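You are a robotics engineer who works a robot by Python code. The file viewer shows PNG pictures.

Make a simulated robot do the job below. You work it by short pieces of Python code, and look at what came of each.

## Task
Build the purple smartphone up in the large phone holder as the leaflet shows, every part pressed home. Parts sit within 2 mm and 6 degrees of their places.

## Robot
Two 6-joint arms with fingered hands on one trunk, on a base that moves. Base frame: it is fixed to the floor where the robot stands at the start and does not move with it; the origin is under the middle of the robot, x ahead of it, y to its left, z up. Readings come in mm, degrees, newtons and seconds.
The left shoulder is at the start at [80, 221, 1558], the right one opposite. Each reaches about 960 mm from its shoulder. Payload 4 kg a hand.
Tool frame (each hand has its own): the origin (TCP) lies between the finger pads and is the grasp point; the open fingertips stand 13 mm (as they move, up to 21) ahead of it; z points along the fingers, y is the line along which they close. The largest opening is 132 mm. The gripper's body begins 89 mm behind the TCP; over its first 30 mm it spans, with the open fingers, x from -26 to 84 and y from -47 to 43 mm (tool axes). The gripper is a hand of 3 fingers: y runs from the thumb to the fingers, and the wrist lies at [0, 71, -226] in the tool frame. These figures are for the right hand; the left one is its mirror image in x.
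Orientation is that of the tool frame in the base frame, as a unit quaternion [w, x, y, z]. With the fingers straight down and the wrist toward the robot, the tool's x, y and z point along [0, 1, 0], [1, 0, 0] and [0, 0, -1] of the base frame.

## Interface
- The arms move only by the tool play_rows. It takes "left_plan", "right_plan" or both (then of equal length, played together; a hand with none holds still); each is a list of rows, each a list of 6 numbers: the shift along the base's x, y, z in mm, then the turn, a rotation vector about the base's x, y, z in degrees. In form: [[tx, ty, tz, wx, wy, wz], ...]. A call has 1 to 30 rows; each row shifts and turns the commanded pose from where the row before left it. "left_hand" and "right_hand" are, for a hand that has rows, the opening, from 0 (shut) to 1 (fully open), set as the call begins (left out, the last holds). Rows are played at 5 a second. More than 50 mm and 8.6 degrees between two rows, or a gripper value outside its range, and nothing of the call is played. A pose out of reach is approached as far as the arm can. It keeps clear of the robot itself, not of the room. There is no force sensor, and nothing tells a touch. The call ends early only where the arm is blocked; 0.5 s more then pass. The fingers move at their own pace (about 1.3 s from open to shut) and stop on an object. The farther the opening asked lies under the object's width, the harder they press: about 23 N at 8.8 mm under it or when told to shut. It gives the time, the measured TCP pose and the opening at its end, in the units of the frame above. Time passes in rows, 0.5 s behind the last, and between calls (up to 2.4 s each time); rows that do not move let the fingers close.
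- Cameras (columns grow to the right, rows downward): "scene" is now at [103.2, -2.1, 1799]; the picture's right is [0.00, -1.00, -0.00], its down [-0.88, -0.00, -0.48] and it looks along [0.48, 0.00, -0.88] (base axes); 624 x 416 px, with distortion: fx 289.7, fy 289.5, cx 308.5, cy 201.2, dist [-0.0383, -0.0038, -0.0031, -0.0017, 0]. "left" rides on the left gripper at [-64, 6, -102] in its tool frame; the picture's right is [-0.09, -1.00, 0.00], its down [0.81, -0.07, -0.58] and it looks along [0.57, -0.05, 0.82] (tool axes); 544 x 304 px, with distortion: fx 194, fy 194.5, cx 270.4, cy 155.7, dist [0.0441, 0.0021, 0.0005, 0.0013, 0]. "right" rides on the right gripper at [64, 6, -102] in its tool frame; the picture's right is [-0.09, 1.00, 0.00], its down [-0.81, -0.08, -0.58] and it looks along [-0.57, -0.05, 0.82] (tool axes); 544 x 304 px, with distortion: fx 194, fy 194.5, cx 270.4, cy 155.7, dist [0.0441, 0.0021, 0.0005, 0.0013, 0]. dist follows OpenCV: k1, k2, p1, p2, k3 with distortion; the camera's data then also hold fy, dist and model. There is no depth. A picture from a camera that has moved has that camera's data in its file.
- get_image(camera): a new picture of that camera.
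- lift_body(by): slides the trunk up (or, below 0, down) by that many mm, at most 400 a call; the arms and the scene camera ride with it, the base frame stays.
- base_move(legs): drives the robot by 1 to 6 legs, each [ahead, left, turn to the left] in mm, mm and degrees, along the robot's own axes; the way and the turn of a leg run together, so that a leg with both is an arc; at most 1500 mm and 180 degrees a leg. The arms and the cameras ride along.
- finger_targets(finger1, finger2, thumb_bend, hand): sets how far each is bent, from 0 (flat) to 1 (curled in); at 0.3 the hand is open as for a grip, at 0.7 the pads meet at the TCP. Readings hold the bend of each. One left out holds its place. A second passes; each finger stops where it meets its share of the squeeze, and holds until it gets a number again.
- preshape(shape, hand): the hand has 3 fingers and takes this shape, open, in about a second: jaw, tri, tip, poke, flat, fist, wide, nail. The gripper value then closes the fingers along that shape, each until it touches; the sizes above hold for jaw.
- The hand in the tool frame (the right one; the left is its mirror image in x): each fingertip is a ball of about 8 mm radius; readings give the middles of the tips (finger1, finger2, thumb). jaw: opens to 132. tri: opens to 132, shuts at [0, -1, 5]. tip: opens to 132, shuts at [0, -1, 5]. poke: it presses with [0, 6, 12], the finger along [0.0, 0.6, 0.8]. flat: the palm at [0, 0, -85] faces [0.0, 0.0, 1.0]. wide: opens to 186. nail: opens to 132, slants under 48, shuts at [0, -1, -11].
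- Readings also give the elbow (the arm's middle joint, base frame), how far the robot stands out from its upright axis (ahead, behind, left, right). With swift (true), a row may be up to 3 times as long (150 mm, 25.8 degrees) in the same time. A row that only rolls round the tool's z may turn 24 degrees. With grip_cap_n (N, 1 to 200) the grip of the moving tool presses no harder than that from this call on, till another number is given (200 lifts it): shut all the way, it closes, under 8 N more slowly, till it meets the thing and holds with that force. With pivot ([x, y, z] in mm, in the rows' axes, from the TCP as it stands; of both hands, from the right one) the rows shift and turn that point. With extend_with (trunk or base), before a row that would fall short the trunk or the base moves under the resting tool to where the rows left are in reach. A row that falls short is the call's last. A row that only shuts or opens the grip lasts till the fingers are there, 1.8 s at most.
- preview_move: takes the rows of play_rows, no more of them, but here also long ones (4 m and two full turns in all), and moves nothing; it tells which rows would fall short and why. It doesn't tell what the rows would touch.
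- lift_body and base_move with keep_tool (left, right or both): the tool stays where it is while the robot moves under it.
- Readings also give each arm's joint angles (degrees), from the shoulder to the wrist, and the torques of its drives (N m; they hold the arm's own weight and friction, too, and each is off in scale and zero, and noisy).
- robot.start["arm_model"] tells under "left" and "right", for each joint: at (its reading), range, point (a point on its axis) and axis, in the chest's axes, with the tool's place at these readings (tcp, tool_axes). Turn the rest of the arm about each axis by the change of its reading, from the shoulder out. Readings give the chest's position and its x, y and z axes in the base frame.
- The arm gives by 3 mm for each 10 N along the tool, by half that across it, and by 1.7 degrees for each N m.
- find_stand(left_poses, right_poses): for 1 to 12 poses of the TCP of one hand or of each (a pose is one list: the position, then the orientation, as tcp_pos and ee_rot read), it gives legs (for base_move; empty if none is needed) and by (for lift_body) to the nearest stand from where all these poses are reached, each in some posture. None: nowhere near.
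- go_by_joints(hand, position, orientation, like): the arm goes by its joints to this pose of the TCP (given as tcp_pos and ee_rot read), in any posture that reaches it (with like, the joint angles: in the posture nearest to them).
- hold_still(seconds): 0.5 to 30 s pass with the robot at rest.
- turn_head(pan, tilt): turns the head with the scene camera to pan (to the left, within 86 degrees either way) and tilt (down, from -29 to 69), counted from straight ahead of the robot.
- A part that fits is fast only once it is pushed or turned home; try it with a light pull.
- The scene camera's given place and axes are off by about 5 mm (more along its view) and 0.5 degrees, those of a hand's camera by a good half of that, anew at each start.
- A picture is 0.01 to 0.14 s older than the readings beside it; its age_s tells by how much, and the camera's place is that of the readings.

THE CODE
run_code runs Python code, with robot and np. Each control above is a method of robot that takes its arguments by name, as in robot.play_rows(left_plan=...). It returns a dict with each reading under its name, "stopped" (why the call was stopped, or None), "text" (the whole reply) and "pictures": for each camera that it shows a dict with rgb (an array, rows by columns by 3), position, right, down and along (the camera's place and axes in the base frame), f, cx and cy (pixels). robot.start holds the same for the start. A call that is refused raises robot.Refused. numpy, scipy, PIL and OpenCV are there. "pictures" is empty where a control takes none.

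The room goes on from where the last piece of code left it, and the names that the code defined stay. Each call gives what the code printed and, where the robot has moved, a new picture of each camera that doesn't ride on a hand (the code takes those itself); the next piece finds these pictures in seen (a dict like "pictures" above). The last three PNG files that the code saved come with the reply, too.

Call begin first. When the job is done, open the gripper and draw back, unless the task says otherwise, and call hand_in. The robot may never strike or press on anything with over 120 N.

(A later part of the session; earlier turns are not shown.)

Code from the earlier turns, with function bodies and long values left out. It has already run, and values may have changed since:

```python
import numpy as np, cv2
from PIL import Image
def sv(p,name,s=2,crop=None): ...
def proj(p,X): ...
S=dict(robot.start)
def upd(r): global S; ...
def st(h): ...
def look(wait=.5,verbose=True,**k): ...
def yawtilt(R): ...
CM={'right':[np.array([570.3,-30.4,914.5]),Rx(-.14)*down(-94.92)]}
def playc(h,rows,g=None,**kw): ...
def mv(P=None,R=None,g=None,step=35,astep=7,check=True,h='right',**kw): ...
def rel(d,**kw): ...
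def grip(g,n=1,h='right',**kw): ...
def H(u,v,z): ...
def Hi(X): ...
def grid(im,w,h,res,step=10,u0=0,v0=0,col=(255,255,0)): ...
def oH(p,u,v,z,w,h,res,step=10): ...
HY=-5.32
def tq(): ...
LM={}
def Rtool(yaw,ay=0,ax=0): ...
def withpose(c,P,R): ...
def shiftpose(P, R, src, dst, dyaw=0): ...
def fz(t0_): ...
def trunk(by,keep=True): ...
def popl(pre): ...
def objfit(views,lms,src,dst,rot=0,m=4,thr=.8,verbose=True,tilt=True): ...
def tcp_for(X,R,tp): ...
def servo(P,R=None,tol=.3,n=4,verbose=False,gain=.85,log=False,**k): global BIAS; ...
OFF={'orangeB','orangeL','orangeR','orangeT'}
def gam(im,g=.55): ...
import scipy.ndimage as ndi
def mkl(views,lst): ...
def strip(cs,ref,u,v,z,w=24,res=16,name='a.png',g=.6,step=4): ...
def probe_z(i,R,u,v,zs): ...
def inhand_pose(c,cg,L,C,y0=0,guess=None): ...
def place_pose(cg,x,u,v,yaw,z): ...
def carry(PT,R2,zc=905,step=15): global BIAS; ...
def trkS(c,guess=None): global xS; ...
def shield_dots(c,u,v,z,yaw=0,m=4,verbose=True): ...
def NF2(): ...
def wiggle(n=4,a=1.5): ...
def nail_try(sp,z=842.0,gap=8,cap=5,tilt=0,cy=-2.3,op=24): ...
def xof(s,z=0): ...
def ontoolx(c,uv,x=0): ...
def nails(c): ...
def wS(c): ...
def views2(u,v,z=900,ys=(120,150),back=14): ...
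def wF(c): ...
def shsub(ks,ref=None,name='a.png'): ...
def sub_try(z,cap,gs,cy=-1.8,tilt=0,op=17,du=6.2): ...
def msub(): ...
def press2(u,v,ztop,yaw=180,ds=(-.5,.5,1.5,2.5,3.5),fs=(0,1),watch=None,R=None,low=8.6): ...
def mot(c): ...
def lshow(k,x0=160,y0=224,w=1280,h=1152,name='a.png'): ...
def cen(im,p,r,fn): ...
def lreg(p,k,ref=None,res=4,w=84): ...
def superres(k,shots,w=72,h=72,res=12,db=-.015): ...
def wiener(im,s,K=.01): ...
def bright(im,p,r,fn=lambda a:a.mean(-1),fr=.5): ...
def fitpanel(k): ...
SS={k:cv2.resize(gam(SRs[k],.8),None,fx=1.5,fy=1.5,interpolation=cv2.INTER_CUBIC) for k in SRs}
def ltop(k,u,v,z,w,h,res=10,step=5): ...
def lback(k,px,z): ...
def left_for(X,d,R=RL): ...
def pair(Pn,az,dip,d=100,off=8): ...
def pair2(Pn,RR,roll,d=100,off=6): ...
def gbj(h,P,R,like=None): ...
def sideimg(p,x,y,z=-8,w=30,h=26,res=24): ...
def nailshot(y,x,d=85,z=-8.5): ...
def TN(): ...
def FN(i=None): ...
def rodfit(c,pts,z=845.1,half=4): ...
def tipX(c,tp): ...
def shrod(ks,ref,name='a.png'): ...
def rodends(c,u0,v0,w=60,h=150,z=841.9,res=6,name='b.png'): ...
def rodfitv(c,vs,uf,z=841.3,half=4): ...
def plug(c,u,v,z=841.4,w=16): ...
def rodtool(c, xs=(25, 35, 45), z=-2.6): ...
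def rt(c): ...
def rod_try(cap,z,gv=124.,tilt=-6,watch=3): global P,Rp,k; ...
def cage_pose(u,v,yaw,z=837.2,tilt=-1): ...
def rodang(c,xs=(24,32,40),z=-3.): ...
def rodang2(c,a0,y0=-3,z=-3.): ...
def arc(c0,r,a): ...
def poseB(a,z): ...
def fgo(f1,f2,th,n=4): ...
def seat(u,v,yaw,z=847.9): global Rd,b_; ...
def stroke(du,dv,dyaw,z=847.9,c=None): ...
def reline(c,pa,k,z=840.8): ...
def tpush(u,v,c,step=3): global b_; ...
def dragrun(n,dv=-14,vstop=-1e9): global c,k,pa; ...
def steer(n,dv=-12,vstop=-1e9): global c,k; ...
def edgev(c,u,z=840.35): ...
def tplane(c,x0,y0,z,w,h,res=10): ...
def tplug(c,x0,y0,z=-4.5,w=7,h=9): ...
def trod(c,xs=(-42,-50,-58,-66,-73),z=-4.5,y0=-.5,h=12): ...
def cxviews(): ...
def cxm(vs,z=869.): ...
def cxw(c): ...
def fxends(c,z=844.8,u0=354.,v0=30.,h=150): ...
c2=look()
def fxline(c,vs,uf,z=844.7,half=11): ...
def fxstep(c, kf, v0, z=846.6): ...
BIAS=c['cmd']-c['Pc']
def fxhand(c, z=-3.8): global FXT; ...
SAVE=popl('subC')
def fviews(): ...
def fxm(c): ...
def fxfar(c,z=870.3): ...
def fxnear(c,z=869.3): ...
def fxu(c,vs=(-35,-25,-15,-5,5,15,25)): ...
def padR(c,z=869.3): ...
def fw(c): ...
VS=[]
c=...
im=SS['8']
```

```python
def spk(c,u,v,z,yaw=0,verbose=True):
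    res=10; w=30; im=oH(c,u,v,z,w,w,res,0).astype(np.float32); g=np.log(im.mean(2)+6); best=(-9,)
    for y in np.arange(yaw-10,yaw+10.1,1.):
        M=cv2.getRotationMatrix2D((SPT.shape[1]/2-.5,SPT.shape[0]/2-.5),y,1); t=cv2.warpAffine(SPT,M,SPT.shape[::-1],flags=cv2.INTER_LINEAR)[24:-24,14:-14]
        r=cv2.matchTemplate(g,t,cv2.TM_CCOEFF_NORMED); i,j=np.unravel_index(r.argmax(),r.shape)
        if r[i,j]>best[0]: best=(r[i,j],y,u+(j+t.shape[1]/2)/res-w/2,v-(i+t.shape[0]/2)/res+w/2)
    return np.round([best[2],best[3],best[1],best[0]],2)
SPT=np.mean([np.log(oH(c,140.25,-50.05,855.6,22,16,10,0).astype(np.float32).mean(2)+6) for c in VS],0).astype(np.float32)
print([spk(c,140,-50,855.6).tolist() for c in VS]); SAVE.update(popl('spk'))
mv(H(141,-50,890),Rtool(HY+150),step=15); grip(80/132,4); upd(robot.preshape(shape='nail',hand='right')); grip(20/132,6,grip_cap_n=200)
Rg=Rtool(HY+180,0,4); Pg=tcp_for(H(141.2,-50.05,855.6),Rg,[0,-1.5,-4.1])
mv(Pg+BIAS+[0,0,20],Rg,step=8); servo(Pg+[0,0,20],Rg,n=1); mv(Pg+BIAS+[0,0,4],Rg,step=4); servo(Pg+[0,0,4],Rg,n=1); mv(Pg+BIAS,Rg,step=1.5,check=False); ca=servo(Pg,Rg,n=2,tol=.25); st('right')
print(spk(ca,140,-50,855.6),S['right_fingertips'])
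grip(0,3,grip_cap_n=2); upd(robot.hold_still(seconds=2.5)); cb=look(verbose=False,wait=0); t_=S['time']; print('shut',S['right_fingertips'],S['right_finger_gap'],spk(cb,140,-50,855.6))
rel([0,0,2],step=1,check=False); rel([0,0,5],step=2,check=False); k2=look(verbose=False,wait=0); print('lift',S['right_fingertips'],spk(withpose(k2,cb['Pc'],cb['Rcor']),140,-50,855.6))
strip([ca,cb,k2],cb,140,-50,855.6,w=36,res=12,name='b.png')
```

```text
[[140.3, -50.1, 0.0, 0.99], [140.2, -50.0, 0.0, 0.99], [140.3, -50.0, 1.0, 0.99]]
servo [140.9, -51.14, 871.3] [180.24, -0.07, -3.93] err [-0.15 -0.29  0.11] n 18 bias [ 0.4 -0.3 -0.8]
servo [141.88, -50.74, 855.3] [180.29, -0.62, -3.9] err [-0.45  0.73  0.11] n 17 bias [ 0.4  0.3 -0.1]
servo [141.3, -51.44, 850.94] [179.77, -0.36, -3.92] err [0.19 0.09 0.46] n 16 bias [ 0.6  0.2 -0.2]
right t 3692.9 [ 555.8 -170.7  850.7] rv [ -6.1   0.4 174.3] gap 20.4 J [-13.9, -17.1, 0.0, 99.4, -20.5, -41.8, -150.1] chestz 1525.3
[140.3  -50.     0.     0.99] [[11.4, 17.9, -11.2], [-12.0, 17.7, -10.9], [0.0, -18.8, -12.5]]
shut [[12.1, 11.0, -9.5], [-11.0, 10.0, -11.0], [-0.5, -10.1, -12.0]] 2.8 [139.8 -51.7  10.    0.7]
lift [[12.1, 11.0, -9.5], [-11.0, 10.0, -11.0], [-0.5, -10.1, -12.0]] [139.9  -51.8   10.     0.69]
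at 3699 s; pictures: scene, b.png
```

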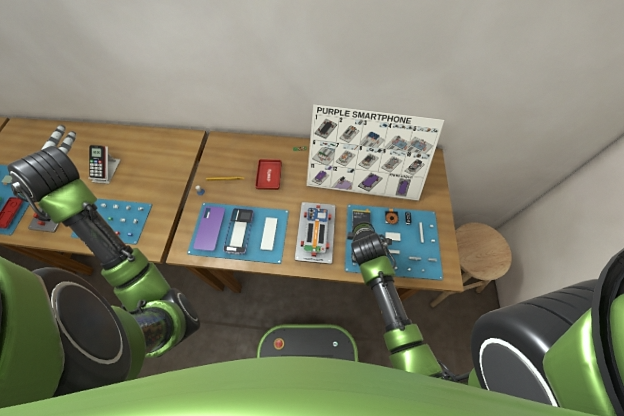

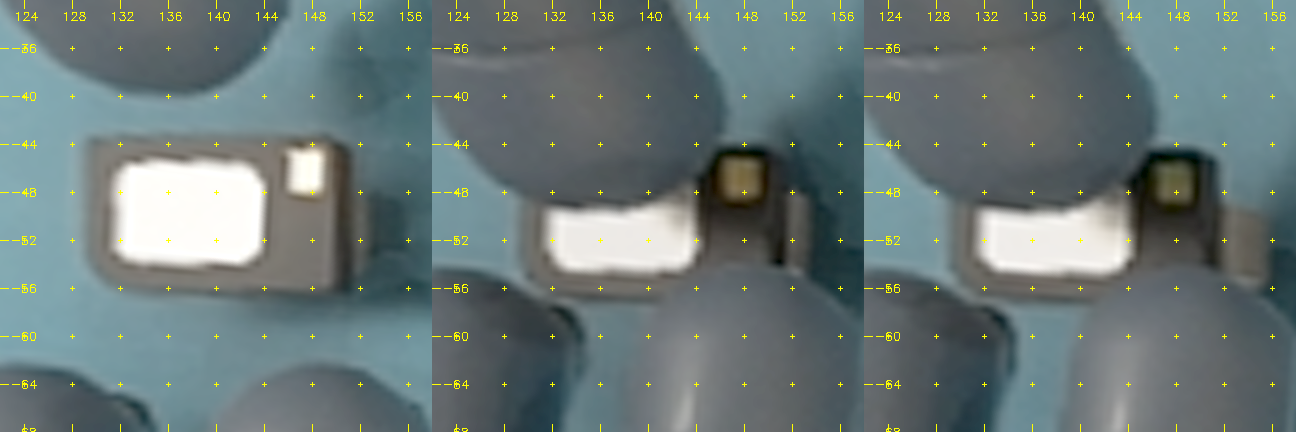

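```python
PT,R2=shiftpose(cb['Pc'],cb['Rcor'],H(139.65,-50.63,0),H(-20.25,-71.1,0),0); PT[2]=cb['Pc'][2]+16.9; print(Hi(PT),yawtilt(R2)-[HY,0,0]); SAVE.update(popl('subL'))
mv(np.r_[CM['right'][0][:2],884],step=9,check=False); mv(np.r_[PT[:2],882]+BIAS,R2,step=20); c=look(verbose=False,wait=0); BIAS=c['cmd']-c['Pc']
mv(PT+BIAS+[0,0,4],R2,step=4,check=False); k5=servo(PT+[0,0,4],R2,n=2,tol=.25); mv(PT+BIAS,R2,step=1.5,check=False); k6=servo(PT,R2,n=2,tol=.25); a=spk(withpose(k6,cb['Pc'],cb['Rcor']),140,-50,855.6); print(a,round(S['time']-t_,1)); cs=[k6]
if np.hypot(a[0]-139.9,a[1]+51.8)<.7 and np.abs(k6['Pc']-PT)[:2].max()<.6:
    grip(11/132,5,grip_cap_n=2); k7=look(verbose=False,wait=.5); cs.append(k7); grip(16/132,3); rel([0,0,14],step=3,check=False); k8=look(verbose=False); cs.append(k8); print(spk(k8,-20,-71,871.15))
strip(cs,None,-20,-71,871.15,w=36,res=12,name='b.png')
```

```text
[-19.0810508  -71.86009895 868.44390033] [179.77007493  -0.36684616  -3.92591833]
servo [-19.56, -72.1, 872.68] [179.61, -0.26, -3.87] err [ 0.2  -0.5  -0.24] n 19 bias [ 0.1 -0.9 -1.4]
servo [-19.02, -71.55, 868.61] [179.59, -0.37, -4.13] err [-0.3   0.09 -0.16] n 18 bias [-0.1 -0.2 -1.5]
[140.2 -52.   10.    0.7] 12.6
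[-19.9  -71.6    3.     0.98]
at 3715 s; pictures: scene, b.png
```

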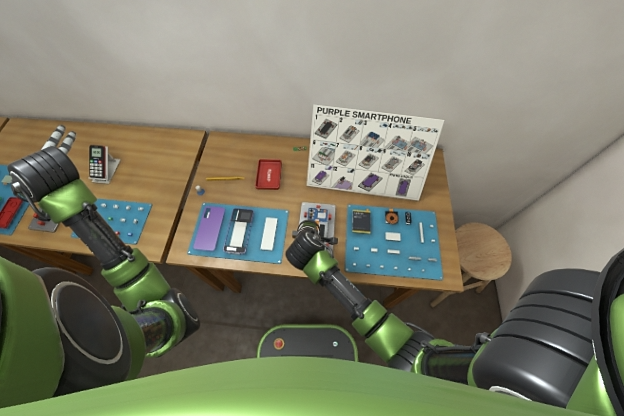

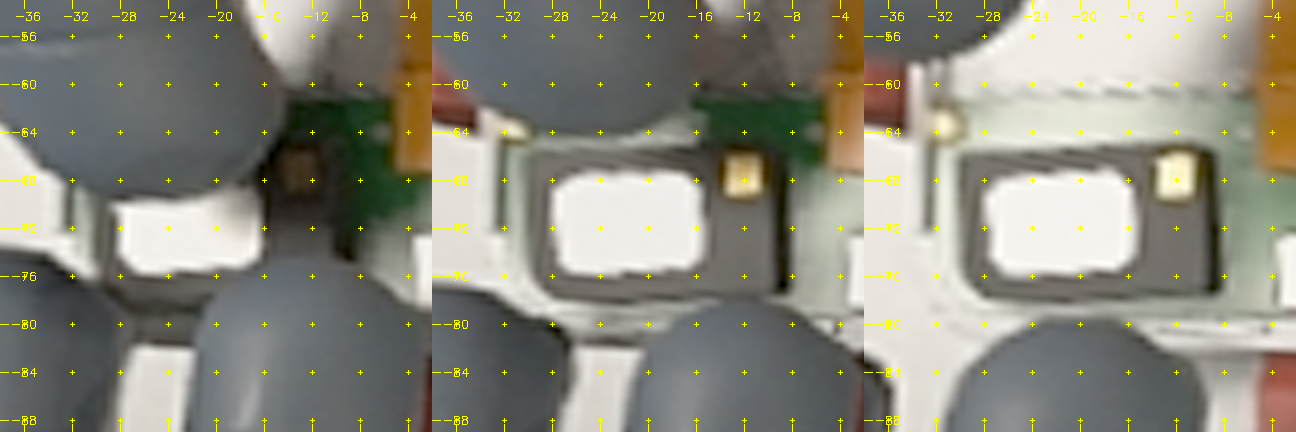

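```python
rel([0,0,15]); grip(80/132,4,grip_cap_n=200); upd(robot.preshape(shape='jaw',hand='right')); fgo(.52,0,.2)
def spv():
    out=[]
    for u,v,y,z in ((-45,-62,178,895),(-30,-40,125,897)):
        mv(H(u,v,z)+BIAS,HY+y,step=20); out.append(look(verbose=False))
    print([spk(c,-20,-71,871.15).tolist() for c in out]); return out
V0=spv()
o=press2(-20.2,-66.5,871.15,yaw=179,fs=(0,),ds=(-.4,.4,1.1,1.8),watch=lambda c:plug(c,-12,-67.6,z=871.15,w=6)[0].tolist())
rel([0,0,8]); V1=spv(); strip(V0+V1,None,-20,-71,871.15,w=30,res=12,name='b.png')
```

```text
fingers [0.52, 0.0, 0.21] [[12.4, 38.3, 4.7], [-12.8, 102.7, -13.5], [-0.3, -85.7, -1.4]]
[[-20.0, -71.6, 3.0, 0.99], [-20.0, -71.5, 2.0, 0.98]]
servo [-31.62, -28.1, 892.16] [179.08, 0.03, -0.03] err [ 0.1  -0.1   0.29] n 21 bias [-0.1 -1.1 -0.5]
servo [-31.38, -28.22, 886.19] [179.08, 0.04, -0.01] err [0.23 0.13 0.26] n 21 bias [ 0.2 -1.  -0.6]
 d -0.4 [-0.14 -0.34  0.63] 21 F 2.3 [[12.4, 38.3, 4.7]] [-12.05, -67.65]
 d 0.4 [-0.44 -0.46  0.57] 21 F 2.1 [[12.4, 38.3, 4.7]] [-12.15, -67.55]
 d 1.1 [-0.53 -0.15  0.71] 21 F 3.0 [[11.7, 38.5, 6.3]] [-12.15, -67.55]
 d 1.8 [-0.52 -0.47  0.38] 21 F 3.0 [[11.7, 38.5, 6.3]] [-12.15, -67.55]
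[[-20.1, -71.6, 3.0, 0.99], [-20.2, -71.5, 2.0, 0.98]]
at 3741 s; pictures: scene, b.png
```

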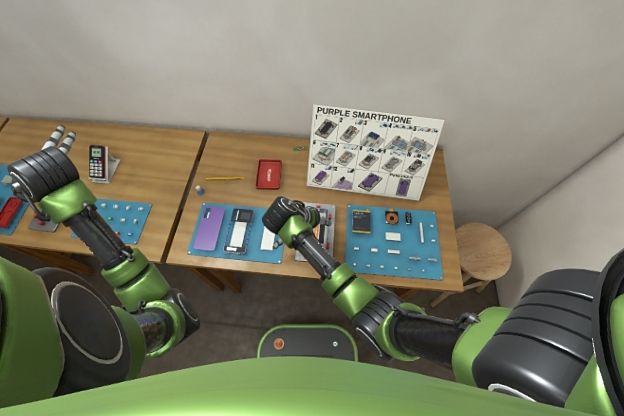

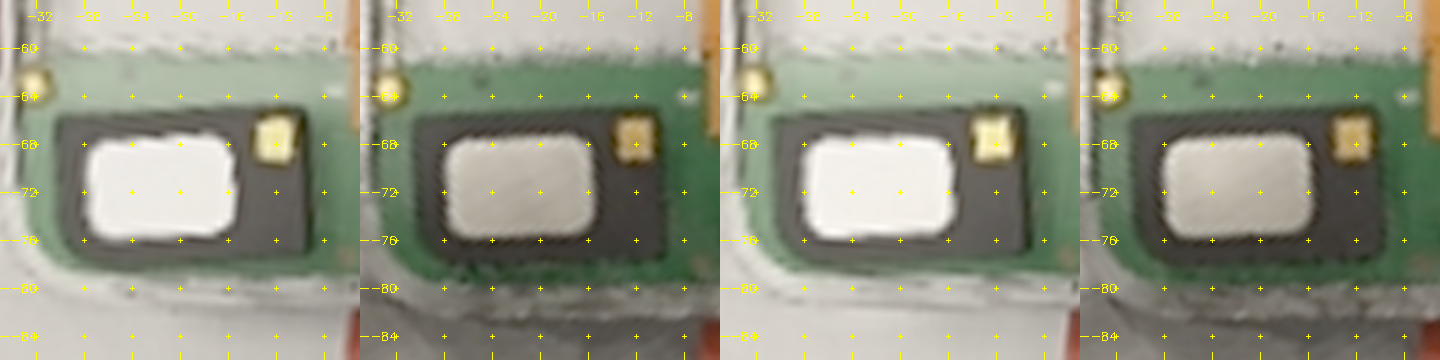

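```python
mv(H(-20,-70,900)+BIAS,HY+170); grip(80/132,4); upd(robot.preshape(shape='nail',hand='right')); grip(36/132,6,grip_cap_n=200)
Rt=Rtool(HY+178,0,-10); tp=TN(); P=tcp_for(H(-13,-58.5,868.2),Rt,tp); mv(P+BIAS+[0,0,18],Rt,step=12); c=servo(P+[0,0,18],Rt,n=1); mv(P+BIAS+[0,0,3],Rt,step=4,check=False); c=servo(P+[0,0,3],Rt,n=2); b_=BIAS.copy(); mv(P+b_,step=1,check=False)
def spb(c,z=871.15):
    out=[]
    for u in (-25,-13):
        vs=np.arange(-80,-73.5,.05) if u>-15 else np.arange(-78,-73.5,.05)
        if u>-15: vs=np.arange(-81,-76,.05)
        X=np.array([H(u+b,v,z) for v in vs for b in (-1.5,0,1.5)]); uv=proj(c,X).astype(np.float32)
        g=cv2.remap(c['rgb'].astype(np.float32),uv[:,:1],uv[:,1:],cv2.INTER_CUBIC).reshape(len(vs),3,3).mean((1,2)); d=ndi.gaussian_filter1d(g,8,order=1); out.append(round(float(vs[d.argmin() if u>-15 else d.argmax()]),2))
    return out
c=look(verbose=False,wait=0,sp=2.5); p0=spb(c); print(tipX(c,tp).round(2),p0); cs=[c]; T0=S['right_fingertips'][2]
for i in range(9):
    rel(H(0,-.6,0)-H(0,0,0),step=1,check=False); c=look(verbose=False,wait=0,sp=2.5); p=spb(c); print(tipX(c,tp).round(2),p,S['right_fingertips'][2])
    if p0[1]-p[1]>.45 or S['right_fingertips'][2]!=T0: break
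cs.append(c); rel(H(0,2,0)-H(0,0,0),step=1,check=False); c=look(verbose=False); print(spb(c)); rel([0,0,22],step=4,check=False); V2=spv()
strip(cs+V2,None,-20,-71,871.15,w=30,res=12,name='b.png')
```

```text
servo [-13.61, -84.67, 890.21] [177.88, 1.49, 9.88] err [0.23 0.28 0.07] n 17 bias [-0.4 -1.5 -0.1]
servo [-13.71, -84.39, 875.0] [177.86, 1.29, 9.63] err [-0.06  0.2   0.28] n 16 bias [ 0.2 -1.8 -0.2]
[-13.47 -58.69 869.05] [-75.75, -79.35]
[-13.59 -58.67 868.81] [-75.7, -79.35] [0.3, -26.6, -11.8]
[-13.57 -58.66 868.85] [-75.7, -79.3] [0.3, -26.6, -11.8]
[-13.38 -59.25 868.59] [-75.65, -79.4] [0.3, -26.6, -11.8]
[-13.24 -60.19 868.68] [-75.6, -79.35] [0.3, -26.6, -11.8]
[-13.11 -60.75 868.99] [-75.7, -79.35] [0.3, -26.6, -11.8]
[-12.97 -61.27 868.59] [-75.65, -79.45] [0.3, -26.6, -11.8]
[-12.89 -61.81 868.46] [-75.65, -79.55] [0.3, -26.6, -11.8]
[-13.24 -62.78 869.15] [-75.6, -79.45] [0.3, -26.6, -11.8]
[-13.3  -63.16 868.55] [-75.65, -79.65] [0.3, -26.6, -11.8]
[-75.6, -79.45]
[[-20.2, -71.6, 2.0, 0.99], [-20.1, -71.5, 2.0, 0.95]]
at 3766 s; pictures: scene, b.png
```

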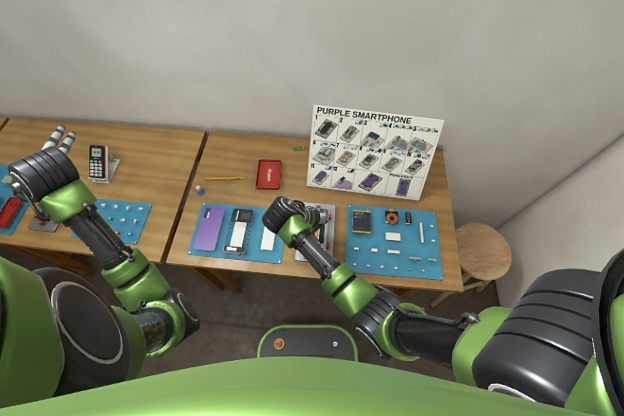

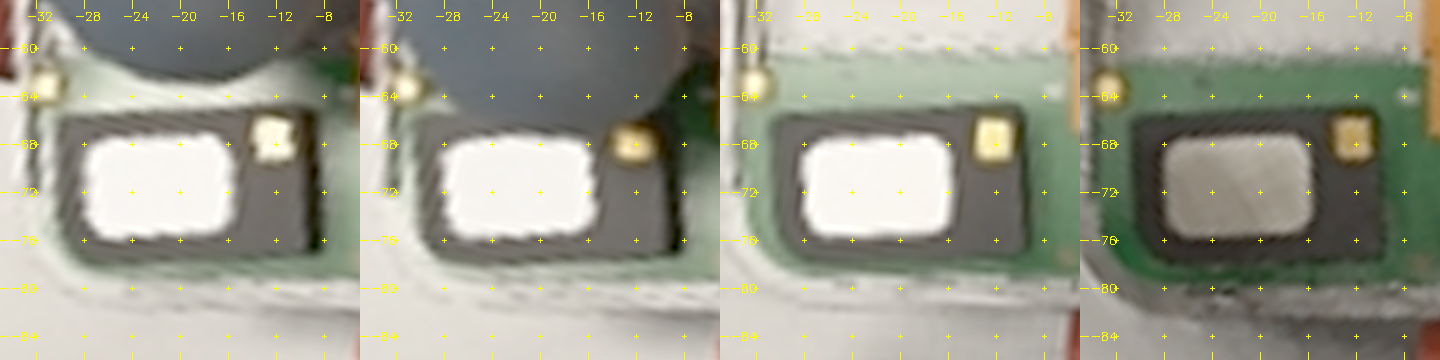

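```python
P=tcp_for(H(-13,-61.5,868.3),Rt,tp); mv(P+BIAS+[0,0,18],Rt,step=12); c=servo(P+[0,0,18],Rt,n=1); mv(P+BIAS+[0,0,3],Rt,step=4,check=False); c=servo(P+[0,0,3],Rt,n=2); b_=BIAS.copy(); mv(P+b_,step=1,check=False)
c=look(verbose=False,wait=0,sp=2.5); p0=spk(c,-20,-71,871.15); print(tipX(c,tp).round(2),p0); cs=[c]; T0=S['right_fingertips'][2]; t0_=tq()
for i in range(8):
    rel(H(0,-.6,0)-H(0,0,0),step=1,check=False); c=look(verbose=False,wait=0,sp=2.5); p=spb(c); q=plug(c,-12,-68,z=871.15,w=6)[0]; print(tipX(c,tp).round(2),p,q,S['right_fingertips'][2],(tq()-t0_)[4:].round(2))
    if p[0]<-76.2 or S['right_fingertips'][2]!=T0: break
cs.append(c); rel(H(0,3,0)-H(0,0,0),step=1,check=False); c=look(verbose=False); print(spb(c)); rel([0,0,22],step=4,check=False); V2=spv()
strip(cs+V2,None,-20,-71,871.15,w=30,res=12,name='b.png')
```

```text
servo [-14.06, -87.51, 890.52] [178.19, 1.27, 9.85] err [ 0.03 -0.16 -0.15] n 17 bias [-0.7 -2.2 -0.8]
servo [-14.07, -87.27, 875.59] [177.66, 1.31, 9.9] err [-0.22 -0.15 -0.22] n 15 bias [-0.6 -2.2 -0.8]
[-12.67 -61.53 868.36] [-20.2  -71.5    2.     0.99]
[-12.62 -61.49 868.05] [-75.7, -79.5] [-12.05 -67.45] [0.3, -26.6, -11.8] [ 0.03 -0.14  0.02]
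[-13.08 -62.16 868.38] [-75.7, -79.4] [-12.15 -67.65] [0.3, -26.6, -11.8] [-0.06 -0.12  0.05]
[-13.1  -63.26 868.16] [-75.75, -79.6] [-12.25 -68.15] [0.3, -26.6, -11.8] [ 0.04 -0.01  0.05]
[-13.05 -63.59 868.07] [-75.8, -77.8] [-12.25 -68.35] [0.3, -26.6, -11.8] [ 0.05 -0.04  0.09]
[-12.82 -64.25 867.62] [-75.75, -77.8] [-12.45 -68.65] [-0.1, -28.0, -12.5] [0.02 0.08 0.08]
[-75.75, -79.5]
[[-20.2, -71.6, 2.0, 0.99], [-20.1, -71.5, 3.0, 0.96]]
at 3784 s; pictures: scene, b.png
```

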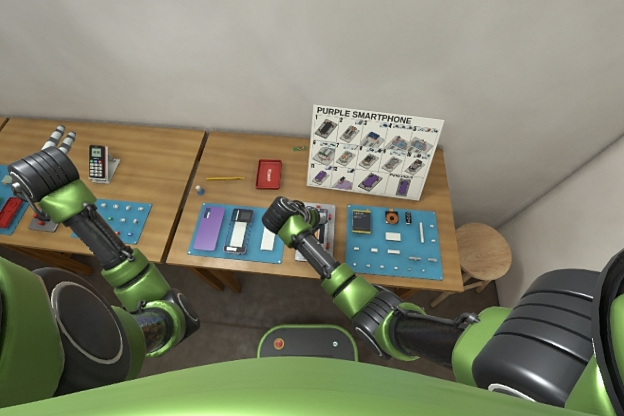

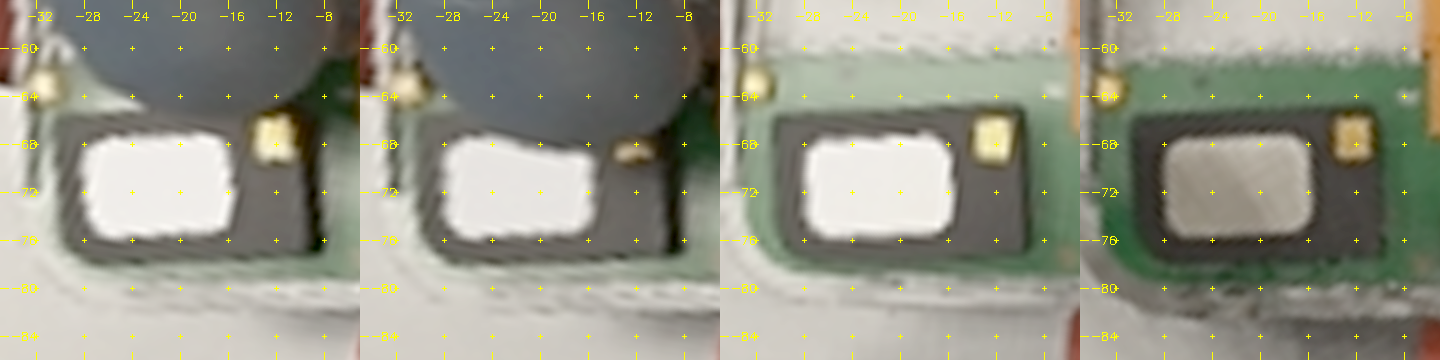

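```python
rel([0,0,10]); grip(85/132,4); upd(robot.preshape(shape='jaw',hand='right')); grip(76/132,6,grip_cap_n=200); VB=[]
for u,v,y,z in ((155,75,92,900),(130,55,170,900),(155,50,92,895)):
    mv(H(u,v,z)+BIAS,HY+y,step=20); c=look(verbose=False); BIAS=c['cmd']-c['Pc']; VB.append(c); print(c['nfid'],Hi(c['position']).round())
Image.fromarray(np.hstack([grid(gam(oH(c,155,54,856.9,76,106,7,0),.6),76,106,7,10,155,54) for c in VB[:2]])).save('a.png')
Image.fromarray(ltop('9',0,-12,871.85,90,110,8,10)).save('c.png'); print(S['right_fingertips'])
```

```text
12 [ 150.   13. 1000.]
17 [ 189.   37. 1002.]
16 [151. -11. 996.]
[[12.0, 46.5, 4.8], [-10.9, 45.8, 5.4], [0.1, -47.0, 4.4]]
at 3800 s; pictures: scene, a.png, c.png
```

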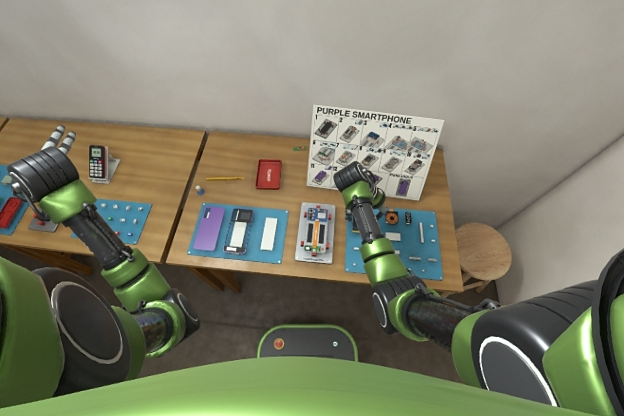

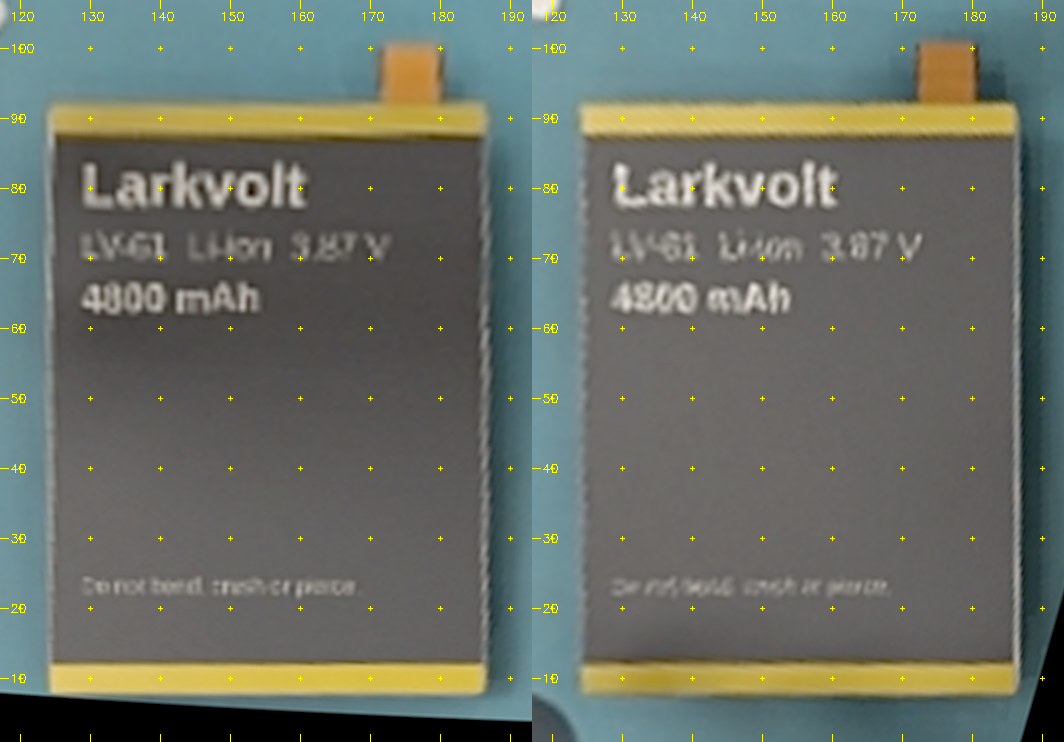

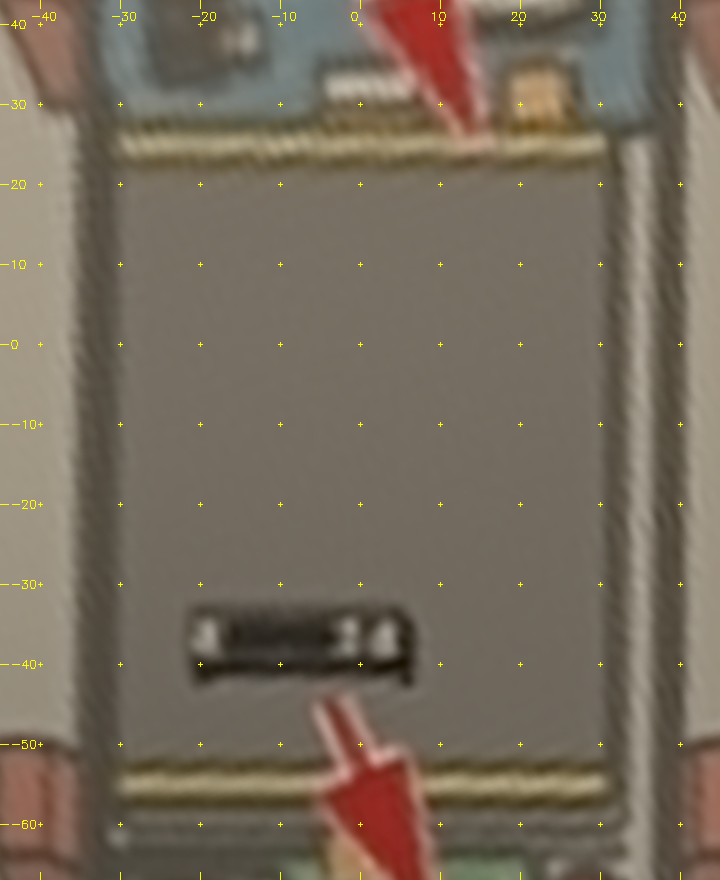

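```python
BT=popl('bat'); print({k:(Hi(L['X']).round(1),L['w'],L['h']) for k,L in BT.items()})
BC=H(155.25,50.05,856.9); BTL=mkl(VB[:2],[('a',143,80,856.9,30,10),('b',141,65,856.9,26,7),('c',165,72,856.9,18,7),('d',148,23,856.9,36,6),('e',127,11.5,856.9,9,9),('f',183.5,11.5,856.9,9,9)])
for c in VB: objfit([c],BTL,BC,BC,0,thr=.6,tilt=False)
Rg=Rtool(HY+90); Pg=tcp_for(H(155.25,50.05,859.2),Rg,[0,.3,5.1])
mv(Pg+BIAS+[0,0,15],Rg,step=8); servo(Pg+[0,0,15],Rg,n=1); mv(Pg+BIAS,Rg,step=3,check=False); ca=servo(Pg,Rg,n=2,tol=.25); objfit([ca],BTL,BC,BC,0,thr=.6,tilt=False)
grip(0,3,grip_cap_n=7); upd(robot.hold_still(seconds=1)); cb=look(verbose=False,wait=0); t_=S['time']; print('shut',S['right_fingertips'],S['right_finger_gap']); xb=objfit([cb],BTL,BC,BC,0,thr=.6,tilt=False)
rel([0,0,2],step=1,check=False); rel([0,0,8],step=2,check=False); k2=look(verbose=False,wait=0); print('lift',S['right_fingertips']); objfit([withpose(k2,cb['Pc'],cb['Rcor'])],BTL,BC,BC,0,thr=.6)
Image.fromarray(np.hstack([grid(gam(oH(withpose(c,cb['Pc'],cb['Rcor']),155,54,856.9,90,110,5,0),.6),90,110,5,10,155,54) for c in (ca,cb,k2)])).save('b.png')
```

```text
{'bat1': (array([144.9,  80. , 856.9]), 36, 10), 'bat2': (array([141.8,  64.1, 856.9]), 30, 8), 'bat4': (array([127.8,  10.2, 856.8]), 12, 10), 'bat5': (array([182.7,  10.2, 856.8]), 12, 10)}
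objfit n 5 centre [155.28  50.06 856.79] rot(u,v,z) [ 0.    0.   -0.06] rms 0.01
objfit n 5 centre [155.24  50.03 857.05] rot(u,v,z) [-0.  0.  0.] rms 0.02
objfit n 6 centre [155.28  49.99 856.97] rot(u,v,z) [ 0.   -0.   -0.04] rms 0.04
servo [155.65, 50.44, 879.01] [90.13, -0.08, -0.1] err [-0.38  0.14  0.29] n 9 bias [-2.1 -2.5 -0.8]
servo [155.3, 49.93, 864.34] [90.13, -0.06, -0.04] err [ 0.09 -0.26 -0.04] n 5 bias [-1.2 -2.5 -1.3]
objfit n 6 centre [155.28  50.05 856.93] rot(u,v,z) [ 0.    0.   -0.06] rms 0.05
shut [[12.5, 37.4, 4.7], [-12.2, 36.8, 5.0], [0.1, -37.1, 3.7]] 57.6
objfit n 6 centre [155.48  50.1  856.83] rot(u,v,z) [ 0.    0.   -0.09] rms 0.08
lift [[12.1, 32.7, 5.5], [-11.9, 33.1, 5.1], [0.2, -32.9, 4.0]]
objfit n 6 centre [159.    49.87 854.6 ] rot(u,v,z) [ 0.28  3.34 -0.41] rms 0.06
at 3810 s; pictures: scene, b.png
```

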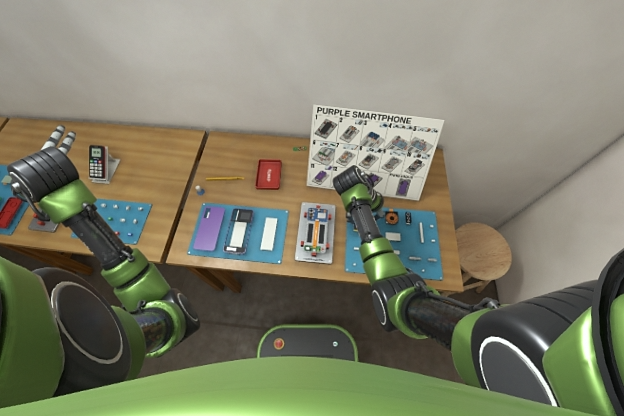

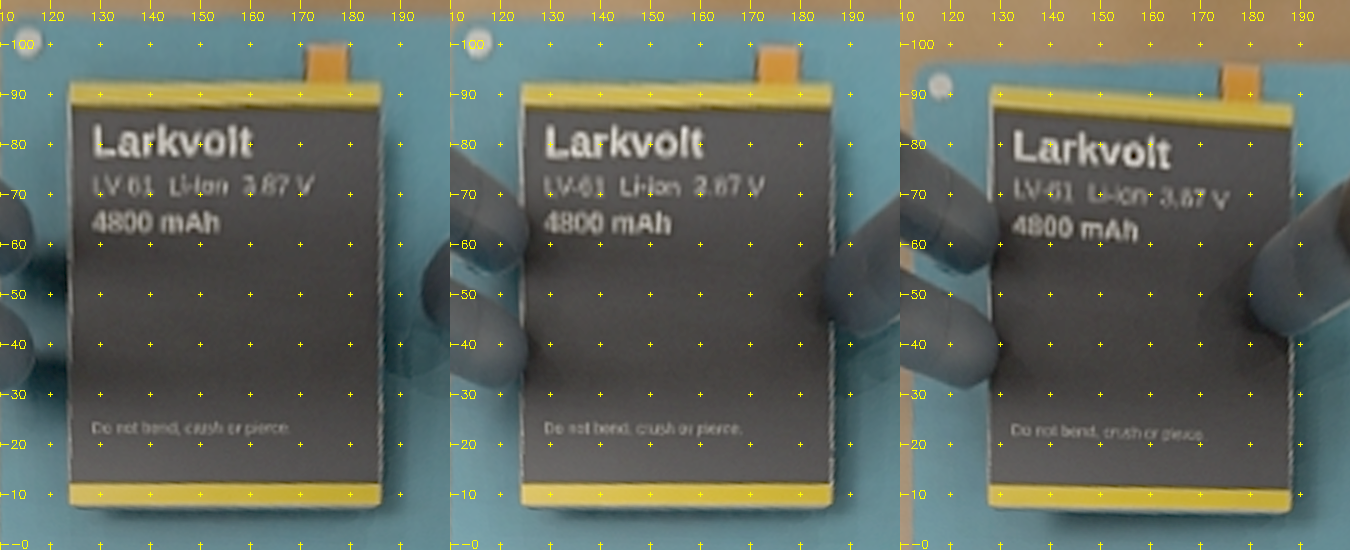

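```python
rel([0,0,-7],step=3.5,check=False); k3=look(verbose=False,wait=0); print(S['right_fingertips']); grip(82/132,5,grip_cap_n=3); rel([0,0,10],step=4,check=False); c=look(verbose=False)
x=objfit([c],BTL,BC,H(158,50,856.9),0,thr=.6,m=6)
Image.fromarray(np.hstack([grid(gam(oH(q,155,54,856.9,90,110,5,0),.6),90,110,5,10,155,54) for q in (k3,c)])).save('b.png')
```

```text
[[12.1, 32.7, 5.5], [-11.9, 33.1, 5.1], [0.2, -32.9, 4.0]]
objfit n 6 centre [159.58  50.53 856.8 ] rot(u,v,z) [ 0.15  0.18 -0.38] rms 0.04
at 3815 s; pictures: scene, b.png
```

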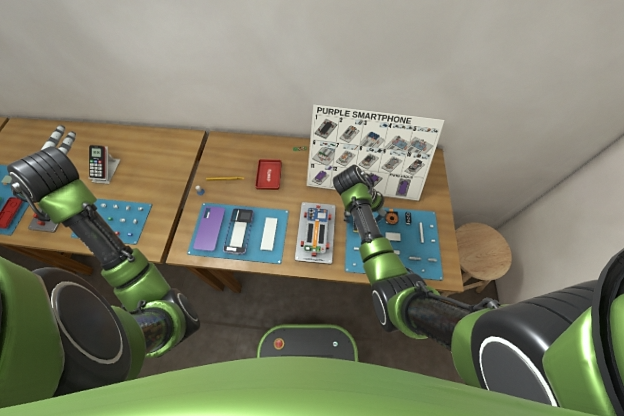

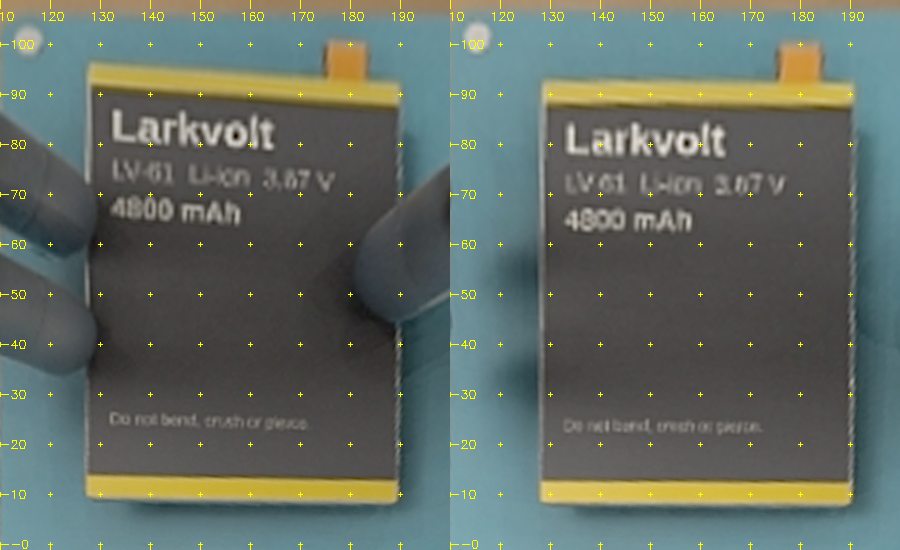

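```python
grip(76/132,4,grip_cap_n=200); xo=x.copy(); Rg=Rtool(HY+90+x[5],0,-.4); Pg=tcp_for(np.r_[x[:2],854.9],Rg,[0,.3,4.5])
mv(Pg+BIAS+[0,0,8],Rg,step=5); servo(Pg+[0,0,8],Rg,n=1); mv(Pg+BIAS,Rg,step=2,check=False); ca=servo(Pg,Rg,n=2,tol=.25)
grip(0,3,grip_cap_n=6); upd(robot.hold_still(seconds=1)); cb=look(verbose=False,wait=0); t_=S['time']; print('shut',S['right_fingertips'],S['right_finger_gap']); xb=objfit([cb],BTL,BC,xo[:3],xo[5],thr=.6)
rel([0,0,2],step=1,check=False); rel([0,0,5],step=2,check=False); k2=look(verbose=False,wait=0); print('lift',S['right_fingertips']); objfit([withpose(k2,cb['Pc'],cb['Rcor'])],BTL,BC,xo[:3],xo[5],thr=.6)
upd(robot.hold_still(seconds=2)); k3=look(verbose=False,wait=0); xh=objfit([withpose(k3,cb['Pc'],cb['Rcor'])],BTL,BC,xo[:3],xo[5],thr=.6)
Image.fromarray(np.hstack([grid(gam(oH(withpose(c,cb['Pc'],cb['Rcor']),159,54,856.9,90,110,5,0),.6),90,110,5,10,159,54) for c in (ca,cb,k3)])).save('b.png')
```

```text
servo [159.67, 50.6, 867.79] [89.65, 0.4, -0.0] err [-0.09 -0.23 -0.39] n 5 bias [-1.3 -2.3 -1.5]
servo [159.58, 50.12, 859.62] [89.65, 0.42, -0.0] err [ 0.37 -0.37 -0.22] n 4 bias [-1.3 -2.3 -1. ]
shut [[11.7, 37.9, 4.9], [-11.5, 38.2, 4.8], [-0.3, -37.1, 4.4]] 59.2
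objfit n 6 centre [159.37  50.42 856.97] rot(u,v,z) [ 0.18 -0.09 -0.34] rms 0.04
lift [[11.7, 37.9, 4.9], [-11.5, 38.2, 4.8], [-0.3, -37.1, 4.4]]
objfit n 6 centre [159.37  50.41 856.98] rot(u,v,z) [ 0.16 -0.07 -0.33] rms 0.04
objfit n 6 centre [159.37  50.41 856.98] rot(u,v,z) [ 0.17 -0.08 -0.34] rms 0.03
at 3829 s; pictures: scene, b.png
```

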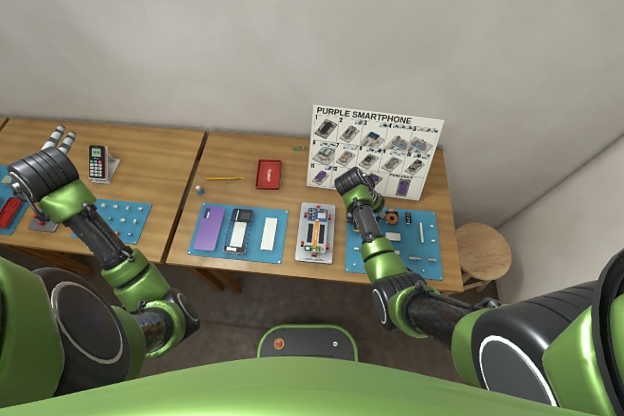

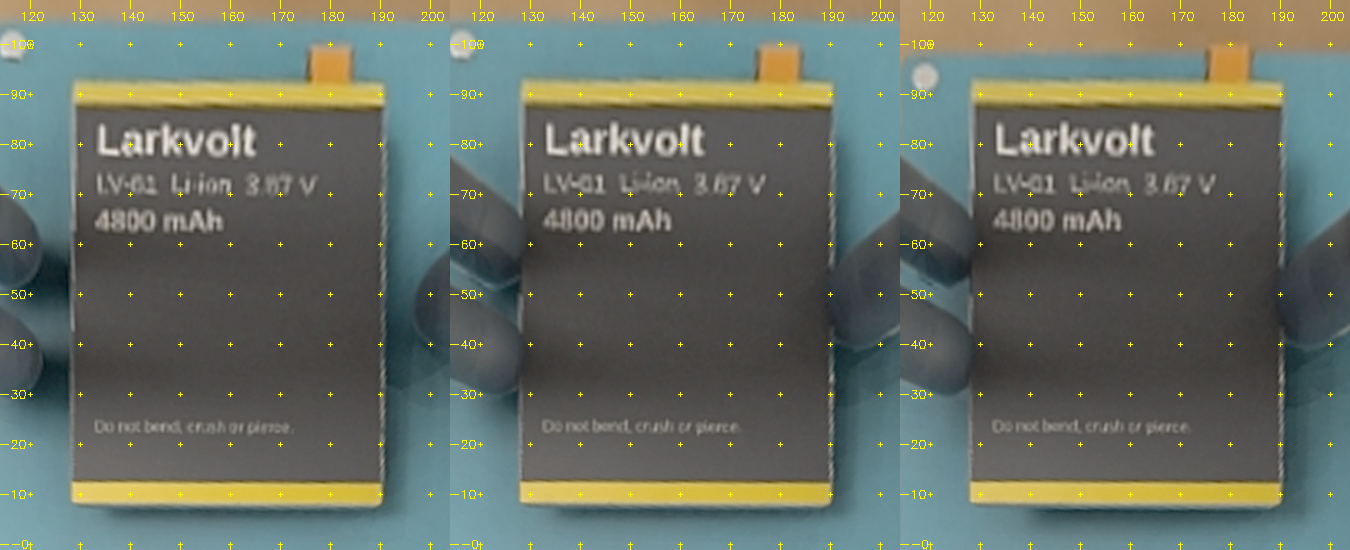

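```python
for e_ in ('stripLL','stripLR','stripLB','stripLT','stripRL','stripRR','stripRB','stripRT'):
    OFF.append(e_) if isinstance(OFF,list) else OFF.add(e_)
PT,R2=shiftpose(cb['Pc'],cb['Rcor'],xh[:3]*[1,1,0],H(.5,-15.05,0),-xh[5]); PT[2]=882.2; print(Hi(PT),yawtilt(R2)-[HY,0,0])
mv(np.r_[CM['right'][0][:2],892],step=8); trunk(30); mv(np.r_[PT[:2],892]+BIAS,R2,step=15); c=look(sp=3); BIAS=c['cmd']-c['Pc']
mv(PT+BIAS+[0,0,3],R2,step=3,check=False); k5=servo(PT+[0,0,3],R2,n=2,tol=.25); t0_=tq(); mv(PT+BIAS,R2,step=1.5,check=False); k6=servo(PT,R2,n=3,tol=.2); print(round(fz(t0_),1)); st('right')
xk=objfit([k6],BTL,BC,H(.5,-15.05,879.5),0,thr=.6)
sv(k6,'a.png',2)
```

```text
[  0.76445077 -15.32982573 882.2       ] [90.00468679  0.42573731  0.00246986]
trunk 1523.8 -> 1554.3 read-cmd [ 1.3  3.3 -0.4]
loc {'rTL': 0.07, 'earp': 0.03, 'motor': 0.25} {'frisL': (6, -0.01), 'frisR': (11, 0.0), 'frisT': (4, -0.03), 'plateL': (7, 0.04), 'plateR': (8, 0.04), 'plateT': (12, -0.11), 'sTLL': (3, -0.03), 'sTLT': (2, 0.17), 'sTRR': (3, 0.04), 'sTRT': (2, -0.11), 'sBLL': (3, -0.03), 'sBLT': (2, 0.03), 'sBRR': (3, -0.02), 'sBRT': (2, 0.03), 'sTR': (2, -0.04), 'sTT': (3, 0.36)} d [ 0.65  0.79 -0.09  0.02  0.02  0.11] sig [0.05 0.04 0.07 0.03 0.04 0.02]
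servo [1.37, -15.57, 885.3] [90.15, 0.48, 0.02] err [ 0.29  0.58 -0.1 ] n 11 bias [-1.5 -3.1 -0.8]
servo [1.06, -16.1, 882.61] [89.79, 0.05, 0.04] err [ 0.79  0.22 -0.41] n 12 bias [-1.6 -3.  -0.7]
-0.2
right t 3842.7 [603.8 -36.1 883.2] rv [ 0.1 -0.1 84.5] gap 59.2 J [-33.4, 16.1, 0.0, 64.2, -31.1, -105.6, -52.6] chestz 1553.7
objfit n 6 centre [  0.8  -15.82 880.1 ] rot(u,v,z) [ 0.05 -0.4  -0.23] rms 0.03
at 3843 s; pictures: scene, a.png
```

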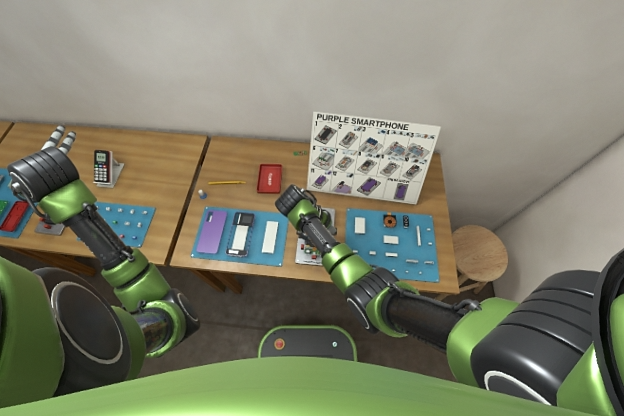

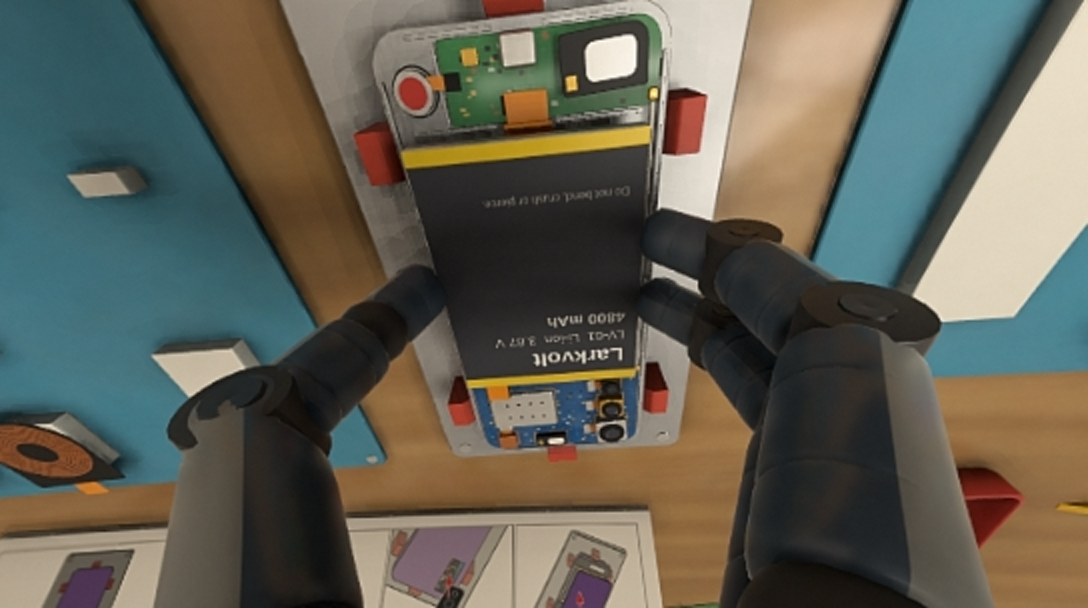

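```python
tg=H(.5,-15.05,879.7); ok=False
for i in range(7):
    e=tg-xk[:3]; print(Hi(xk[:3]).round(2),xk[5].round(2))
    if np.abs(e[:2]).max()<.3 and abs(xk[5])<.35: ok=True; break
    playc('right',[[float(e[0]*.55),float(e[1]*.55),float(np.clip(e[2]*.5,-.3,.3)),0,0,float(-xk[5]*.6)]]); k6=look(verbose=False,sp=1.5); xk=objfit([k6],BTL,BC,tg,0,thr=.6,verbose=False)
if ok:
    grip(70/132,5,grip_cap_n=6); k7=look(verbose=False); print(S['right_fingertips']); rel([0,0,15],step=4,check=False); k8=look(verbose=False)
    for q in (k7,k8): objfit([q],BTL,BC,H(.3,-15,871.9),0,thr=.6)
    Image.fromarray(grid(gam(oH(k8,0,-10,871.9,90,150,6,0),.7),90,150,6,10,0,-10)).save('b.png')
```

```text
[  0.8  -15.82 880.1 ] -0.23
[  0.74 -14.87 879.41] -0.25
[[12.1, 43.5, 5.5], [-12.7, 42.7, 5.2], [-0.7, -43.1, 4.2]]
objfit n 6 centre [  1.09 -14.72 871.5 ] rot(u,v,z) [ 0.35 -0.05 -0.03] rms 0.14
objfit n 6 centre [  0.97 -14.89 871.9 ] rot(u,v,z) [-0.1   0.18 -0.11] rms 0.04
at 3848 s; pictures: scene, b.png
```

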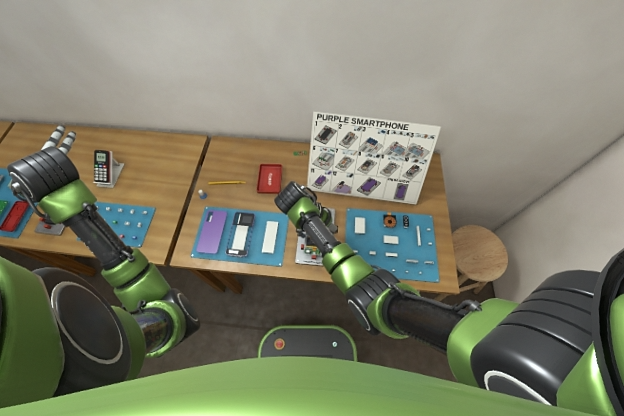

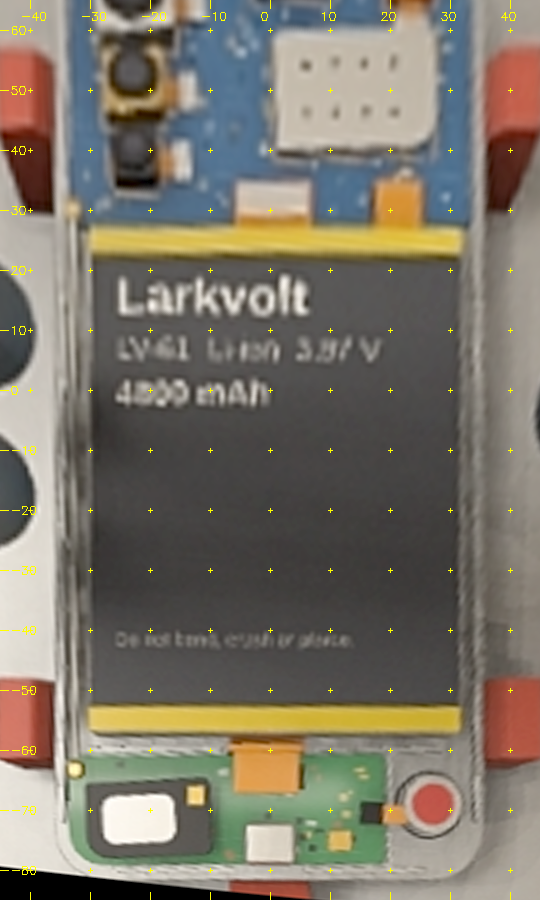

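```python
rel([0,0,8]); fgo(.52,0,.2)
def bw(c):
    x=objfit([c],BTL,BC,H(.5,-15,871.9),0,thr=.6,verbose=False,tilt=False); return None if x is None else (Hi(x[:3]).round(2).tolist(),round(x[5],2))
o=press2(.5,-12,871.9,yaw=179,fs=(0,),ds=(-.4,.5,1.3,2.1,2.9),watch=bw); c=look(verbose=False); print(bw(c))
rel([0,0,8]); mv(H(-10,0,900)+BIAS,HY+120); c2=look(verbose=False); print(bw(c2),cxw(c2)); objfit([c,c2],BTL,BC,H(.5,-15,871.9),0,thr=.6)
```

```text
Traceback (most recent call last):
  File "code413", line 1, in <module>
    rel([0,0,8]); fgo(.52,0,.2)
                  ~~~^^^^^^^^^^
  File "code356", line 5, in fgo
    else: raise Short('fingers did not get there %s'%b)
          ^^^^^^^^^^^^^^^^^^^^^^^^^^^^^^^^^^^^^^^^^^^^^
Short: fingers did not get there [0.52 0.   0.26]
at 3859 s; pictures: scene
```

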